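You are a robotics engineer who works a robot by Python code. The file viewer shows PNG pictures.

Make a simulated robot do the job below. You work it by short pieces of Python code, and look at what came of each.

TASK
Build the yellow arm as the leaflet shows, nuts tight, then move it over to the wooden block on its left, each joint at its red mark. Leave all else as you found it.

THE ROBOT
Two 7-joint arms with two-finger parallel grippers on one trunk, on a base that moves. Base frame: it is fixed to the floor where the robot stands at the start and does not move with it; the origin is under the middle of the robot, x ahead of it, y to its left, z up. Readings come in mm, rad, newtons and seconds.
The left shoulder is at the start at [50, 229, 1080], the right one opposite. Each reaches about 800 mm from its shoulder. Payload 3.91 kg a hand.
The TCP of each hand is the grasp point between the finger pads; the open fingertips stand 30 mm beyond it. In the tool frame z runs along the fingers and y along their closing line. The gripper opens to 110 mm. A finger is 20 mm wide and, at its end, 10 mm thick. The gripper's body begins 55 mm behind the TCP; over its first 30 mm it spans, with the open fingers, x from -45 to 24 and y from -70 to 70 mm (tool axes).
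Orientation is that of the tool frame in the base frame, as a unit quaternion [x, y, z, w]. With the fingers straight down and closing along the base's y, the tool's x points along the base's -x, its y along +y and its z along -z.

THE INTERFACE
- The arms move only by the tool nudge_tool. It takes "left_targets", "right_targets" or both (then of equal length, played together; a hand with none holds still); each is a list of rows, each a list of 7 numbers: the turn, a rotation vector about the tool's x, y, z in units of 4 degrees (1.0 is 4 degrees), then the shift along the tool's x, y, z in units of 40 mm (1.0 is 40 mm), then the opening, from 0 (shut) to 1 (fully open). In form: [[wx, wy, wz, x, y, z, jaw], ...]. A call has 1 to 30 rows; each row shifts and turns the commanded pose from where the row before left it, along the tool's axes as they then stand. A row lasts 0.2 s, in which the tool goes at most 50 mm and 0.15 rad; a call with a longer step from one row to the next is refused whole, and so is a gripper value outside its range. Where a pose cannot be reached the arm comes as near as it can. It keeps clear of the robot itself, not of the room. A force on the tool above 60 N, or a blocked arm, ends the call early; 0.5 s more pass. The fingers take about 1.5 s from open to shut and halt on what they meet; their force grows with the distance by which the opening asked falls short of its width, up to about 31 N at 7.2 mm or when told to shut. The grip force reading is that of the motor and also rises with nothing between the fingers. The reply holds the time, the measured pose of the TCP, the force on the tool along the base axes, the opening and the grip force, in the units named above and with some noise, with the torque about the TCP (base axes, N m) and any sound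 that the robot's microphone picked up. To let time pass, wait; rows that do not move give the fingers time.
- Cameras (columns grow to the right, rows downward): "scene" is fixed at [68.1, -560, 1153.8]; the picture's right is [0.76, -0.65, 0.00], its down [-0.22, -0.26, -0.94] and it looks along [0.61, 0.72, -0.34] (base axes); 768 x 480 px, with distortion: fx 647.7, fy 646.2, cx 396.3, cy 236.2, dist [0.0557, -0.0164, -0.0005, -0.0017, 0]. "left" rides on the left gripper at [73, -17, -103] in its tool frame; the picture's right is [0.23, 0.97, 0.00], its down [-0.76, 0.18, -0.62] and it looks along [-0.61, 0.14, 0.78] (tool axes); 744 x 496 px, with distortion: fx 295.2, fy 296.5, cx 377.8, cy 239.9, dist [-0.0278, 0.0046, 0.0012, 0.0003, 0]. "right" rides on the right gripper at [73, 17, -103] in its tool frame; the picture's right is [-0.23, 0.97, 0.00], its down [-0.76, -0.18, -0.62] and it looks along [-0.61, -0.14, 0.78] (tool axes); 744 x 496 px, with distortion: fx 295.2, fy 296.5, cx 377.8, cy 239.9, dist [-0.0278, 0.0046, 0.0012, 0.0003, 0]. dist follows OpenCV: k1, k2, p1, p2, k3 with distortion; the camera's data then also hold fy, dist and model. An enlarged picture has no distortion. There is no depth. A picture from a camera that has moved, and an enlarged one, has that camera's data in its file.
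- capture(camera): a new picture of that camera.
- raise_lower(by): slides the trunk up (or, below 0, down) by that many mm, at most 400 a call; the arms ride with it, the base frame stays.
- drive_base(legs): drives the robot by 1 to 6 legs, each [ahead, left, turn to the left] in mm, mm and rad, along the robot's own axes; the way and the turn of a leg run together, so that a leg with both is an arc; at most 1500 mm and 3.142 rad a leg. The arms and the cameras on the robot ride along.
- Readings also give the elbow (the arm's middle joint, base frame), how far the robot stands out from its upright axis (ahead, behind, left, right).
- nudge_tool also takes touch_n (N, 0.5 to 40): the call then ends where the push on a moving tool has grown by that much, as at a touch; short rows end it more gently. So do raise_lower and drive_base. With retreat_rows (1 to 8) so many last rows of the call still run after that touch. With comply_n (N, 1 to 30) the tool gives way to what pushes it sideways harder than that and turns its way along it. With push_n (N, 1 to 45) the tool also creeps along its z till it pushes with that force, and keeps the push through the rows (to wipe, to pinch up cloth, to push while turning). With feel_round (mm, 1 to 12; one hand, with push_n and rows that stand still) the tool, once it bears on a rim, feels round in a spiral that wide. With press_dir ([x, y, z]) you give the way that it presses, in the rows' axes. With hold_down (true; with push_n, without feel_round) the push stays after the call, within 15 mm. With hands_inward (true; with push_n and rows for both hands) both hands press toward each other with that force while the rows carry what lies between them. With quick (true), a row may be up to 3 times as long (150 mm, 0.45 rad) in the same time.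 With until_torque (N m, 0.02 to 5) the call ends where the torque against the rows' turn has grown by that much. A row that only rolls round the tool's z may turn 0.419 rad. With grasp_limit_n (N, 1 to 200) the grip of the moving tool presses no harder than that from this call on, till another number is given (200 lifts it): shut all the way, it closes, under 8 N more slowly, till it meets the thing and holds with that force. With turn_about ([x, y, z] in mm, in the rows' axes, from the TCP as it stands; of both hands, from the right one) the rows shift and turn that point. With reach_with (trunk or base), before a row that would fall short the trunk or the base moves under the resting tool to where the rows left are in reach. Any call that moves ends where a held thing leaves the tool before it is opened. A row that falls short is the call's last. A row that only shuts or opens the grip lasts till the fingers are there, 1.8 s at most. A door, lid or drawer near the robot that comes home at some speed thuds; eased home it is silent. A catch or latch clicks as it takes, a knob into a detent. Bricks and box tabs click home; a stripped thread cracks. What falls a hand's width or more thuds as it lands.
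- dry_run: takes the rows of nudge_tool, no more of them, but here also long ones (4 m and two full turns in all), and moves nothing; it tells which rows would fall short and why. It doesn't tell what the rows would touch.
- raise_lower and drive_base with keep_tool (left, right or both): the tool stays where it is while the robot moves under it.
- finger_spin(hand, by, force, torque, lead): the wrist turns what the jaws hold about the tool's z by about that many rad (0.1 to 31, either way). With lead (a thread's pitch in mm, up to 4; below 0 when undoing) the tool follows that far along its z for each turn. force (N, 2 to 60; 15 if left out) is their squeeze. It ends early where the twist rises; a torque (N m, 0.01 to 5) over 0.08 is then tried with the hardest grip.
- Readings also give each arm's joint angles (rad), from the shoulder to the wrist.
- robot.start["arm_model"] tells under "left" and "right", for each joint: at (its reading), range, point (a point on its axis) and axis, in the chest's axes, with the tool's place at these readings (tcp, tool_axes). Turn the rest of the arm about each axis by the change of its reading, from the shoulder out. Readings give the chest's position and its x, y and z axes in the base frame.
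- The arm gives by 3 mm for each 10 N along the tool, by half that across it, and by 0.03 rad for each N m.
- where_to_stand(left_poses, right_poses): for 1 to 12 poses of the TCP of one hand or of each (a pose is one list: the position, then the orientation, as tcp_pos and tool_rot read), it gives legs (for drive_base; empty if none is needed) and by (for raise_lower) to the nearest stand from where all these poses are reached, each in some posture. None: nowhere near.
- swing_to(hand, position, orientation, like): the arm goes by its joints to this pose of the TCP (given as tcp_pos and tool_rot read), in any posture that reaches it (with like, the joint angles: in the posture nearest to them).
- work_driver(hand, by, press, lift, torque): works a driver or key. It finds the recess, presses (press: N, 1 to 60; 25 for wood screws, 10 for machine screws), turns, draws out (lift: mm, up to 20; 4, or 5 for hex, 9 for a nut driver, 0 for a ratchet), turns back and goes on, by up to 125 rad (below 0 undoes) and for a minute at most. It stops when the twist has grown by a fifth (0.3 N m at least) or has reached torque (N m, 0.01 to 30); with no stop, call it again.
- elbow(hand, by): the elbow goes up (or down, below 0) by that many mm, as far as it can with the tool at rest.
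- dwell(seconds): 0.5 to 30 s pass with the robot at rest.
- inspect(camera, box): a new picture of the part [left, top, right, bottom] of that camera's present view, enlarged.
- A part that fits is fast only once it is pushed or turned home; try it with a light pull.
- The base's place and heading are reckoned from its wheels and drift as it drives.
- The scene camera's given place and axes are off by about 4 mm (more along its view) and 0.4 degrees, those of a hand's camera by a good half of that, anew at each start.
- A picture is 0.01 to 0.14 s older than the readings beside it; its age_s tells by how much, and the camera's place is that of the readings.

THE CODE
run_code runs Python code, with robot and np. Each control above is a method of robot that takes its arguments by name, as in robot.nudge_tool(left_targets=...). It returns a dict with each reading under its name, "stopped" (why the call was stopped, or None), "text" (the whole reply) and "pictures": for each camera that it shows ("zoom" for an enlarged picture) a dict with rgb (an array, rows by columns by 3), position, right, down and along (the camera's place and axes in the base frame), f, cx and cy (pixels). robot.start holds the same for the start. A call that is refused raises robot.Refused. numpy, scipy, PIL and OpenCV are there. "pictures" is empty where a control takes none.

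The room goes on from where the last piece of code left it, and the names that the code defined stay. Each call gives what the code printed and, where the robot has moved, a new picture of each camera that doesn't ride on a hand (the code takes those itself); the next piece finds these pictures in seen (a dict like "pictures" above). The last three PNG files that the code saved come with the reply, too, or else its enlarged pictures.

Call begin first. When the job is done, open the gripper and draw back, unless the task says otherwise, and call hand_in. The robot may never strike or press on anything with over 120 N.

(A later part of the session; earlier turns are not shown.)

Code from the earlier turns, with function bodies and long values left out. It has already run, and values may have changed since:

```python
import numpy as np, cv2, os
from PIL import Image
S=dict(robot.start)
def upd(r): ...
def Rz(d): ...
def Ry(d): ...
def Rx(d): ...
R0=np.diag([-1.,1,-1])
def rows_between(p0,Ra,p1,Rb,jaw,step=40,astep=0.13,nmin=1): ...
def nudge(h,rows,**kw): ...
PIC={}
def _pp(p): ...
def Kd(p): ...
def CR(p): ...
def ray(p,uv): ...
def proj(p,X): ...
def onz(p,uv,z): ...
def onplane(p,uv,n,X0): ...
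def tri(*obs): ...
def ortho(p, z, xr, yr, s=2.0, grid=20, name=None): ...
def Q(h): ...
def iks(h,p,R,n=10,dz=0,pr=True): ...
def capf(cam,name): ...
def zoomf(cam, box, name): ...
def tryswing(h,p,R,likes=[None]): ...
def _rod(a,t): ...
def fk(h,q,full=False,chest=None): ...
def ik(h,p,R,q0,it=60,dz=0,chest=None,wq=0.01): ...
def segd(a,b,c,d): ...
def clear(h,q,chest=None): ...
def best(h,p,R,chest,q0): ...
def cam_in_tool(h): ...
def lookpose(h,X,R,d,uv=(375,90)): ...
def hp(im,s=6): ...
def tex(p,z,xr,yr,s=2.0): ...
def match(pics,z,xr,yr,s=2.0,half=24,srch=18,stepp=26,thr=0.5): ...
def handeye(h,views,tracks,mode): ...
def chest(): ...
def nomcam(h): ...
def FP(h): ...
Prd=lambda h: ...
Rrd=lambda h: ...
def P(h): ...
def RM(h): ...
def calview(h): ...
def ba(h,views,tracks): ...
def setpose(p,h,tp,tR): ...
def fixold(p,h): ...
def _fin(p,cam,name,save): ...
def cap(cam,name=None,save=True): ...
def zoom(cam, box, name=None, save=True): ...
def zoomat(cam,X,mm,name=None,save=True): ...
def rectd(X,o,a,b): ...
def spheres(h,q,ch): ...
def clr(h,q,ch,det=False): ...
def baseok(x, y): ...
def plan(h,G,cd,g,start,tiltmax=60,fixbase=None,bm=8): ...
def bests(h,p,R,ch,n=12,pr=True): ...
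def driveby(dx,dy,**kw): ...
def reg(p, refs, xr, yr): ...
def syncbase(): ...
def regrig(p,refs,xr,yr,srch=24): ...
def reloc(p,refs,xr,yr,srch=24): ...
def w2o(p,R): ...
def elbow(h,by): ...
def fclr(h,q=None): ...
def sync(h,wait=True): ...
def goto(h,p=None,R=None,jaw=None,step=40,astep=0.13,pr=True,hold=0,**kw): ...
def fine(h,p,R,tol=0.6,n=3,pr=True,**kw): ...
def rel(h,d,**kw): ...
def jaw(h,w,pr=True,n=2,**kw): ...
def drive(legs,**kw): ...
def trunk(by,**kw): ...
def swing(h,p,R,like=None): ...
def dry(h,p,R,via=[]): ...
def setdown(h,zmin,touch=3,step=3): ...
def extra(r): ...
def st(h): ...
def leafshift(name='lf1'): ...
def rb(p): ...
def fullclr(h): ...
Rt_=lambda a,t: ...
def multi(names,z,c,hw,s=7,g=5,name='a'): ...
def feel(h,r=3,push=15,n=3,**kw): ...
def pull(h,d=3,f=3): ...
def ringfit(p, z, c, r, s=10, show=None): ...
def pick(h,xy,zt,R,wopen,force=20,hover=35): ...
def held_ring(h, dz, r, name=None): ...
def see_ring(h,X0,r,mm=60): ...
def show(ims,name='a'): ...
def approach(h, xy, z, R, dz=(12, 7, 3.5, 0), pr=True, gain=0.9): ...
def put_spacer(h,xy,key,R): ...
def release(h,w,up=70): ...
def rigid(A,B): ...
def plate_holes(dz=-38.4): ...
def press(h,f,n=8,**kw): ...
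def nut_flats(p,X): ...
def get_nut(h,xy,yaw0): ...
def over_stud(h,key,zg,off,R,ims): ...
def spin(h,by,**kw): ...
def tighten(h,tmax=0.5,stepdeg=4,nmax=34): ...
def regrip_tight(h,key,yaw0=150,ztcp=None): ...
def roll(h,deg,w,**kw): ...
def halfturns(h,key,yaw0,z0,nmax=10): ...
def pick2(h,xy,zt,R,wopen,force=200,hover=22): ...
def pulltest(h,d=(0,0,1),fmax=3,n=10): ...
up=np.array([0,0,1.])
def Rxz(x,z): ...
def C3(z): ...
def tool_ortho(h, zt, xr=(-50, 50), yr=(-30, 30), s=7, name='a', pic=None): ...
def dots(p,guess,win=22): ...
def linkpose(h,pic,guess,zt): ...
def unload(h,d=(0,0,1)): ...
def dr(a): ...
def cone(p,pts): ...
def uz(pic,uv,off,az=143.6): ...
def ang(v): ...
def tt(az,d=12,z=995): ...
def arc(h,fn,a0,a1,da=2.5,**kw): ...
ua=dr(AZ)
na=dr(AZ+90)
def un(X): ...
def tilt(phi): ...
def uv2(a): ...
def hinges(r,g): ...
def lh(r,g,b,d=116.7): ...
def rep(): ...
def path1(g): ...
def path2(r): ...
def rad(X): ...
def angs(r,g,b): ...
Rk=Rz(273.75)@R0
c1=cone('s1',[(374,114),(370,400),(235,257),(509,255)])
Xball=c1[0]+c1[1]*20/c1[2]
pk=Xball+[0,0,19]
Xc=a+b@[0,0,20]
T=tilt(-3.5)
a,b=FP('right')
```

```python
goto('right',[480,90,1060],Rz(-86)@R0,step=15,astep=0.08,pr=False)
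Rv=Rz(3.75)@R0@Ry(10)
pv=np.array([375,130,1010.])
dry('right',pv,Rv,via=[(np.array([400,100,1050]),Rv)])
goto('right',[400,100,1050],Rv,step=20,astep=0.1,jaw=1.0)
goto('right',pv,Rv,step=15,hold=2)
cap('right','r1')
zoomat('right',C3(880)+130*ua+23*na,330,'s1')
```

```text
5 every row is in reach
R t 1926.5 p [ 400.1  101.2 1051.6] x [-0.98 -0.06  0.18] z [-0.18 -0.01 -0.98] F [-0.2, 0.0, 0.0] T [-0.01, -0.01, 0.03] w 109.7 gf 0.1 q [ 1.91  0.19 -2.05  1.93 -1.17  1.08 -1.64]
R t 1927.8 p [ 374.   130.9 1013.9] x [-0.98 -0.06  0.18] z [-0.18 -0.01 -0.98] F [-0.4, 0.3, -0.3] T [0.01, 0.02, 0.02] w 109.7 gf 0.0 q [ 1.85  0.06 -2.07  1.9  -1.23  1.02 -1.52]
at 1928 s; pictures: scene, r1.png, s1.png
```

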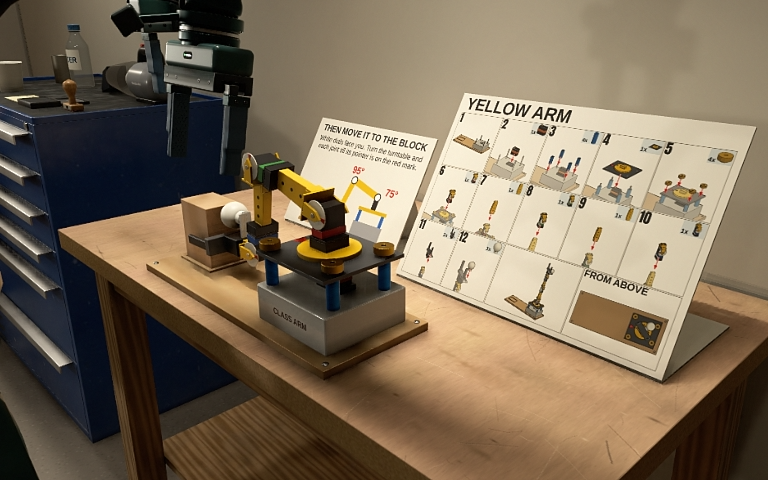

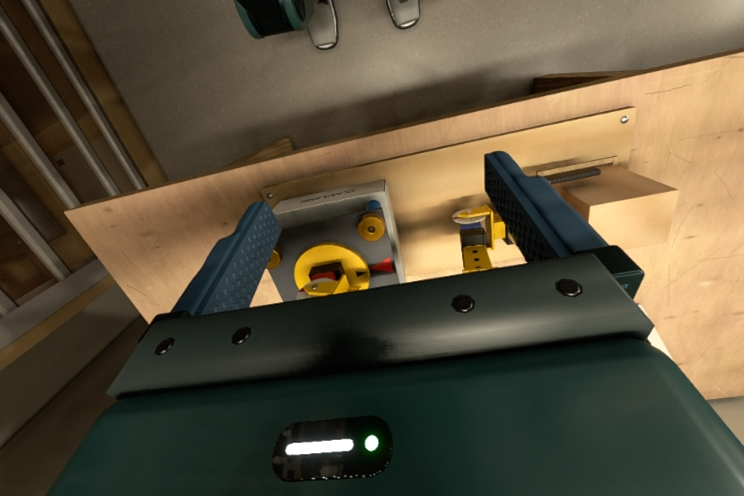

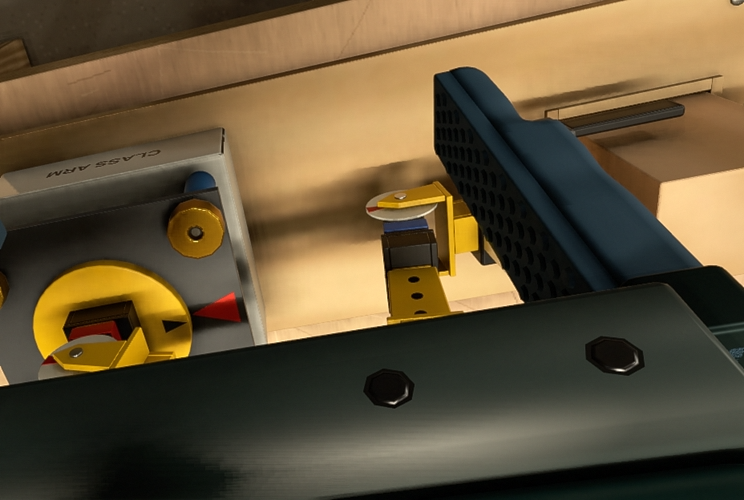

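```python
Rv=Rz(3.75)@R0@Ry(-25)
pv=np.array([385,135,1000.])
r=dry('right',pv,Rv)
if 'every row' in r['text']:
    goto('right',pv,Rv,step=15,astep=0.06,hold=2)
    cap('right','r1')
    zoomat('right',C3(885)+110*ua+23*na,300,'s1')
```

```text
2 every row is in reach
R t 1930.7 p [ 385.   135.7 1000.7] x [-0.91 -0.06 -0.42] z [ 0.42  0.03 -0.91] F [0.5, 0.4, -0.3] T [0.01, 0.02, 0.01] w 109.7 gf 0.1 q [ 1.98 -0.19 -2.18  2.13 -1.94  1.08 -0.73]
at 1931 s; pictures: scene, r1.png, s1.png
```

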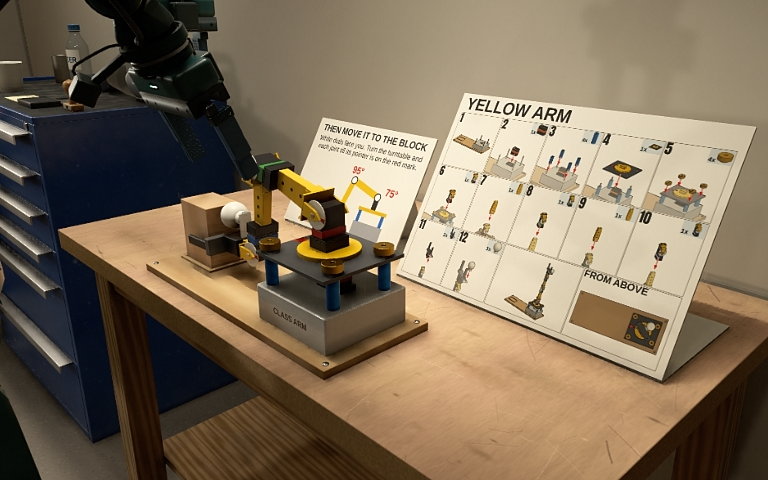

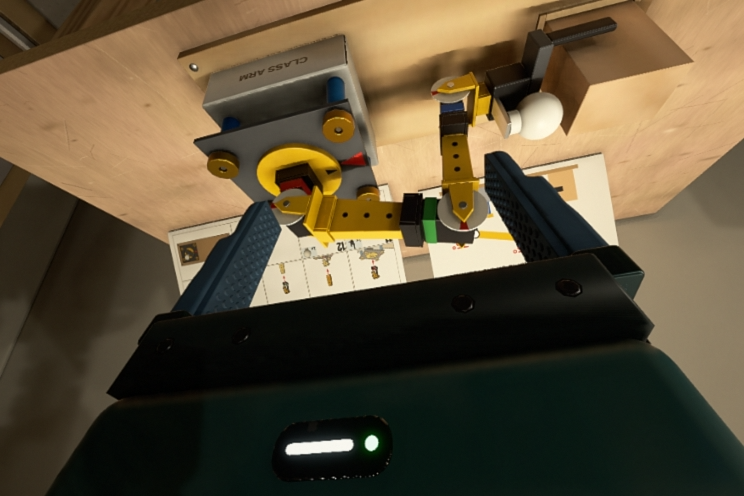

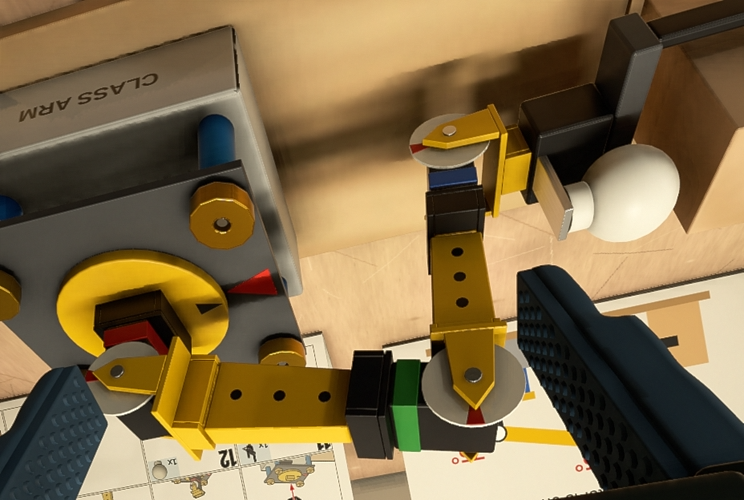

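```python
pts={}
for nm,uv in [('r',(117,371)),('g',(473,375)),('b',(449,131))]:
    pts[nm]=un(onplane('s1',uv,na,C3(0)+23*na));print(nm,pts[nm])
a1,a2=angs(pts['r'],pts['g'],pts['b'])
c1=cone('s1',[(640,144),(620,242),(680,185),(590,172),(665,221)]);bl=un(c1[0]+c1[1]*20/c1[2]);print('ball',bl)
ph=np.degrees(np.arctan2(bl[0]-pts['b'][0],bl[2]-pts['b'][2]))+30.4;print('phi',ph,'blue',ph-a2)
ims=[]
for nm in 'rgb':
    u=pts[nm];zoomat('right',C3(u[2])+u[0]*ua+20*na,60,'d'+nm,save=False);ims.append(np.rot90(PIC['d'+nm]['rgb'],2)[:,120:620])
Image.fromarray(np.hstack(ims)).save('a.png')
```

```text
r [ -1.1  23.  915.9]
g [136.7  23.  950.7]
b [155.2  23.  822.2]
red 75.8 green 96.0 lens 142.1 129.8
ball [228.6  -6.1 855.5]
phi 95.99722710556 blue -75.810256861798
at 1931 s; pictures: a.png
```

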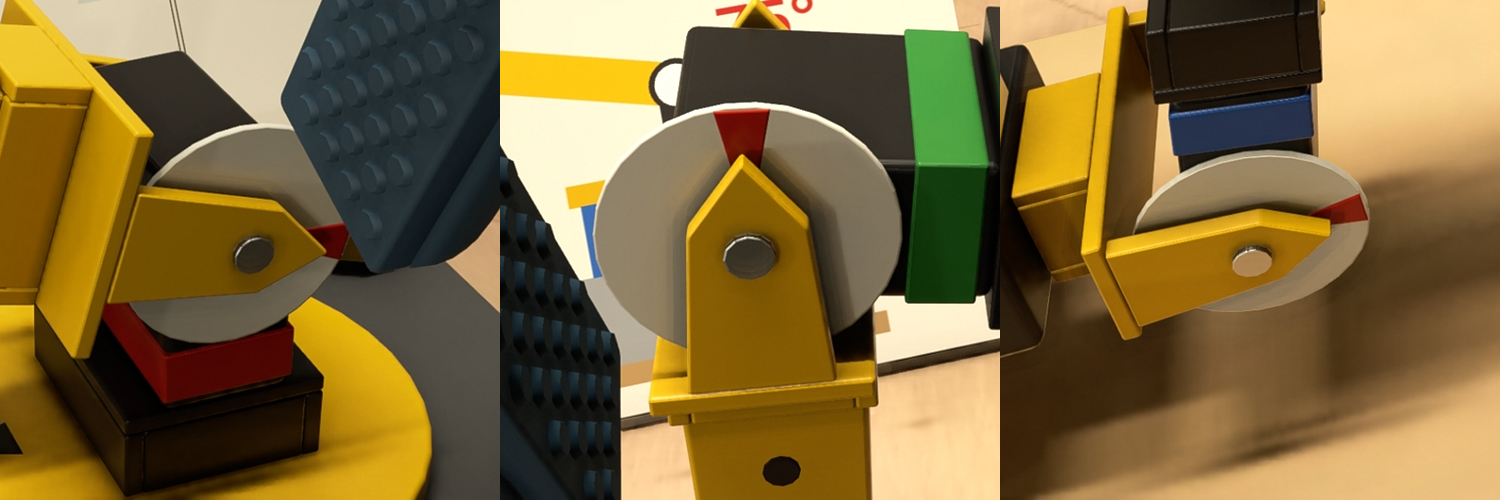

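```python
H_,W_=PIC['db']['rgb'].shape[:2]
def o(x,y): return (W_-1-(x-880),H_-1-y)
def q(pic,uv,off): return un(onplane(pic,uv,na,C3(0)+off*na))[[0,2]]
pin=q('db',o(1251,261),23);tip=q('db',o(1330,233),21);m1=q('db',o(1362,194),17);m2=q('db',o(1367,219),17);i1=q('db',o(1312,212),17)
f1=q('db',o(1107,240),21);f2=q('db',o(1143,326),21)
dcen=q('db',o(1251,235),17)
print(pin,tip,m1,m2,dcen)
A=lambda v: np.degrees(np.arctan2(v[0],v[1])).round(1)
print('phi by fork',A((f1+f2)/2-tip),'mark phi',A(dcen-(m1+m2)/2),'edge',A(f2-f1)-90)
zoomat('right',C3(830)+260*ua+40*na,150,'s2')
zoomat('right',C3(872)+30*ua,100,'s3')
```

```text
[155.4 822.1] [143.4 821.3] [137.8 823.2] [138.1 817.2] [155.9 820.2]
phi by fork 89.7 mark phi 90.0 edge -268.9
at 1931 s; pictures: s2.png, s3.png
```

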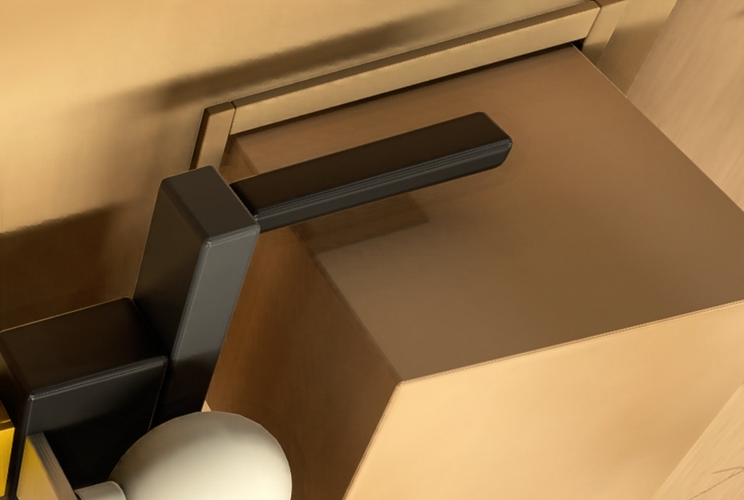

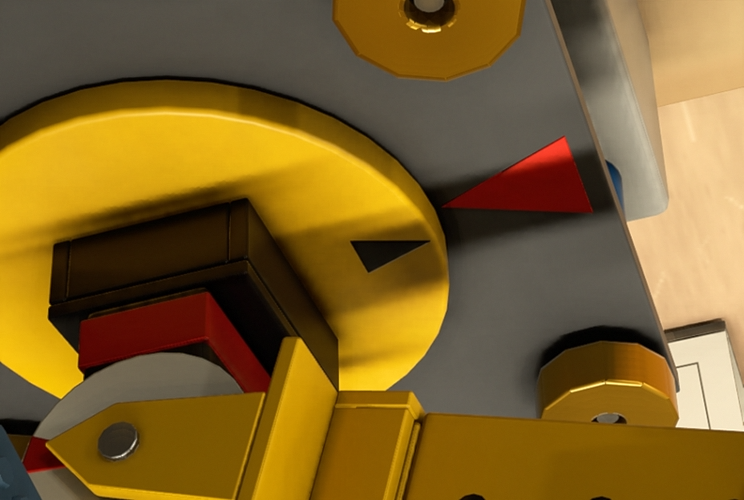

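```python
for nm,uv,z in [('ptr',(430,241),873.5),('ptr base',(360,256),873.5),('mark',(443,207),866),('mark base',(578,174),866)]:
    u=un(onz('s3',uv,z));print(nm,u,np.degrees(np.arctan2(u[1],u[0])).round(1))
goto('right',[385,80,1070],Rz(-10)@R0,step=15,astep=0.08,pr=False)
goto('right',[400,-220,1100],Rz(-60)@R0,step=25,jaw=1.0)
goto('left',[400,480,1130],Rz(190)@R0,step=25,jaw=1.0,grasp_limit_n=200)
zoomat('scene',C3(890)+120*ua,380,'a')
upd(robot.dwell(seconds=25))
zoomat('scene',C3(890)+120*ua,380,'b')
d=np.abs(PIC['a']['rgb'].astype(int)-PIC['b']['rgb'].astype(int)).max(2);print((d>40).sum(),d.mean())
st('left');st('right')
```

```text
ptr [ 39.1   1.8 873.5] 2.6
ptr base [ 27.4   2.  873.5] 4.2
mark [ 41.2   0.6 866. ] 0.8
mark base [ 63.8   1.2 866. ] 1.1
R t 1935.9 p [ 399.3 -218.9 1100.1] x [-0.49  0.87  0.  ] z [-0.  0. -1.] F [-0.2, 0.0, 0.4] T [-0.01, 0.0, 0.0] w 109.7 gf 0.1 q [ 2.15  1.49 -2.1   2.37 -1.51  1.57 -1.17]
L t 1938.6 p [ 401.4  478.7 1128.9] x [0.99 0.16 0.  ] z [ 0.  0. -1.] F [-0.3, 0.5, -0.2] T [-0.01, -0.01, 0.02] w 109.8 gf 0.0 q [ 1.98  1.5  -1.84  2.14 -1.48  1.67  0.75]
171 1.3512830946180556
L t 1963.6 p [ 401.6  479.  1128.4] x [0.98 0.17 0.  ] z [ 0.  0. -1.] F [-0.1, -0.3, -0.4] T [0.02, 0.03, 0.02] w 109.8 gf 0.0 q [ 1.98  1.5  -1.84  2.14 -1.48  1.67  0.75]
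R t 1963.6 p [ 398.5 -218.3 1100.1] x [-0.49  0.87  0.01] z [-0.01  0.01 -1.  ] F [0.3, -0.1, 0.5] T [-0.05, -0.01, -0.01] w 109.7 gf 0.1 q [ 2.15  1.49 -2.1   2.37 -1.5   1.57 -1.17]
at 1964 s; pictures: scene, a.png, b.png
```

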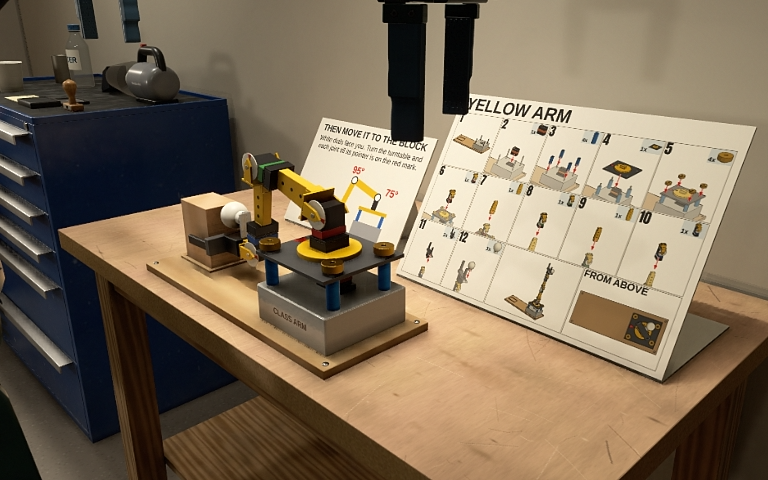

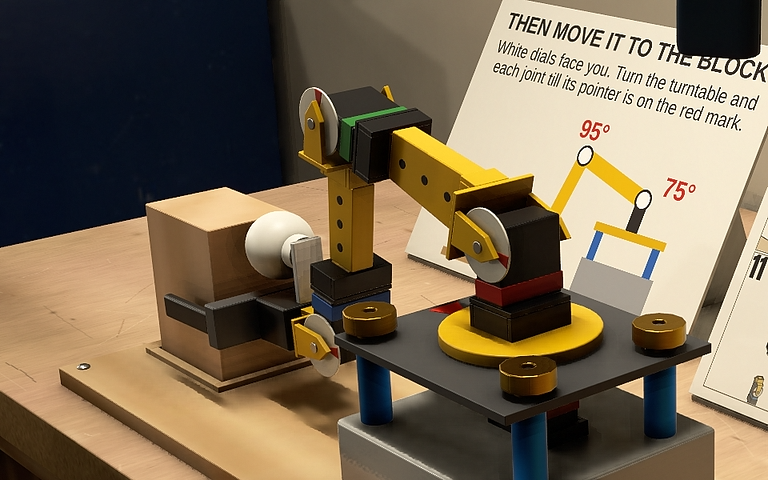

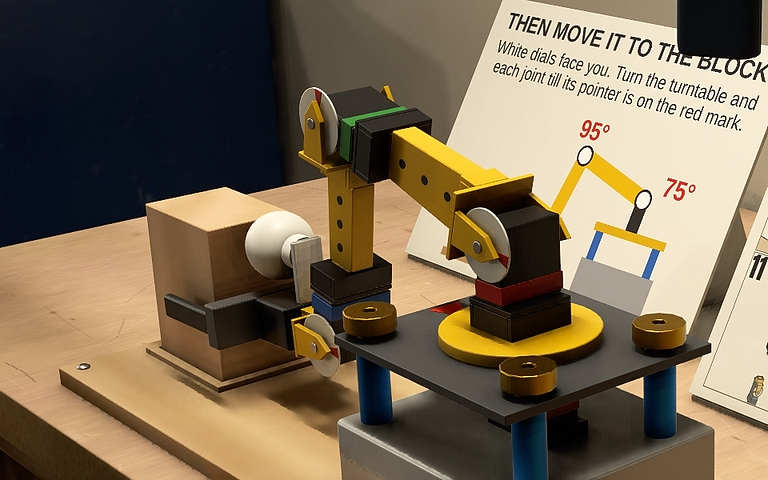

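Request:
hand_in()

```text
Handed in.
```

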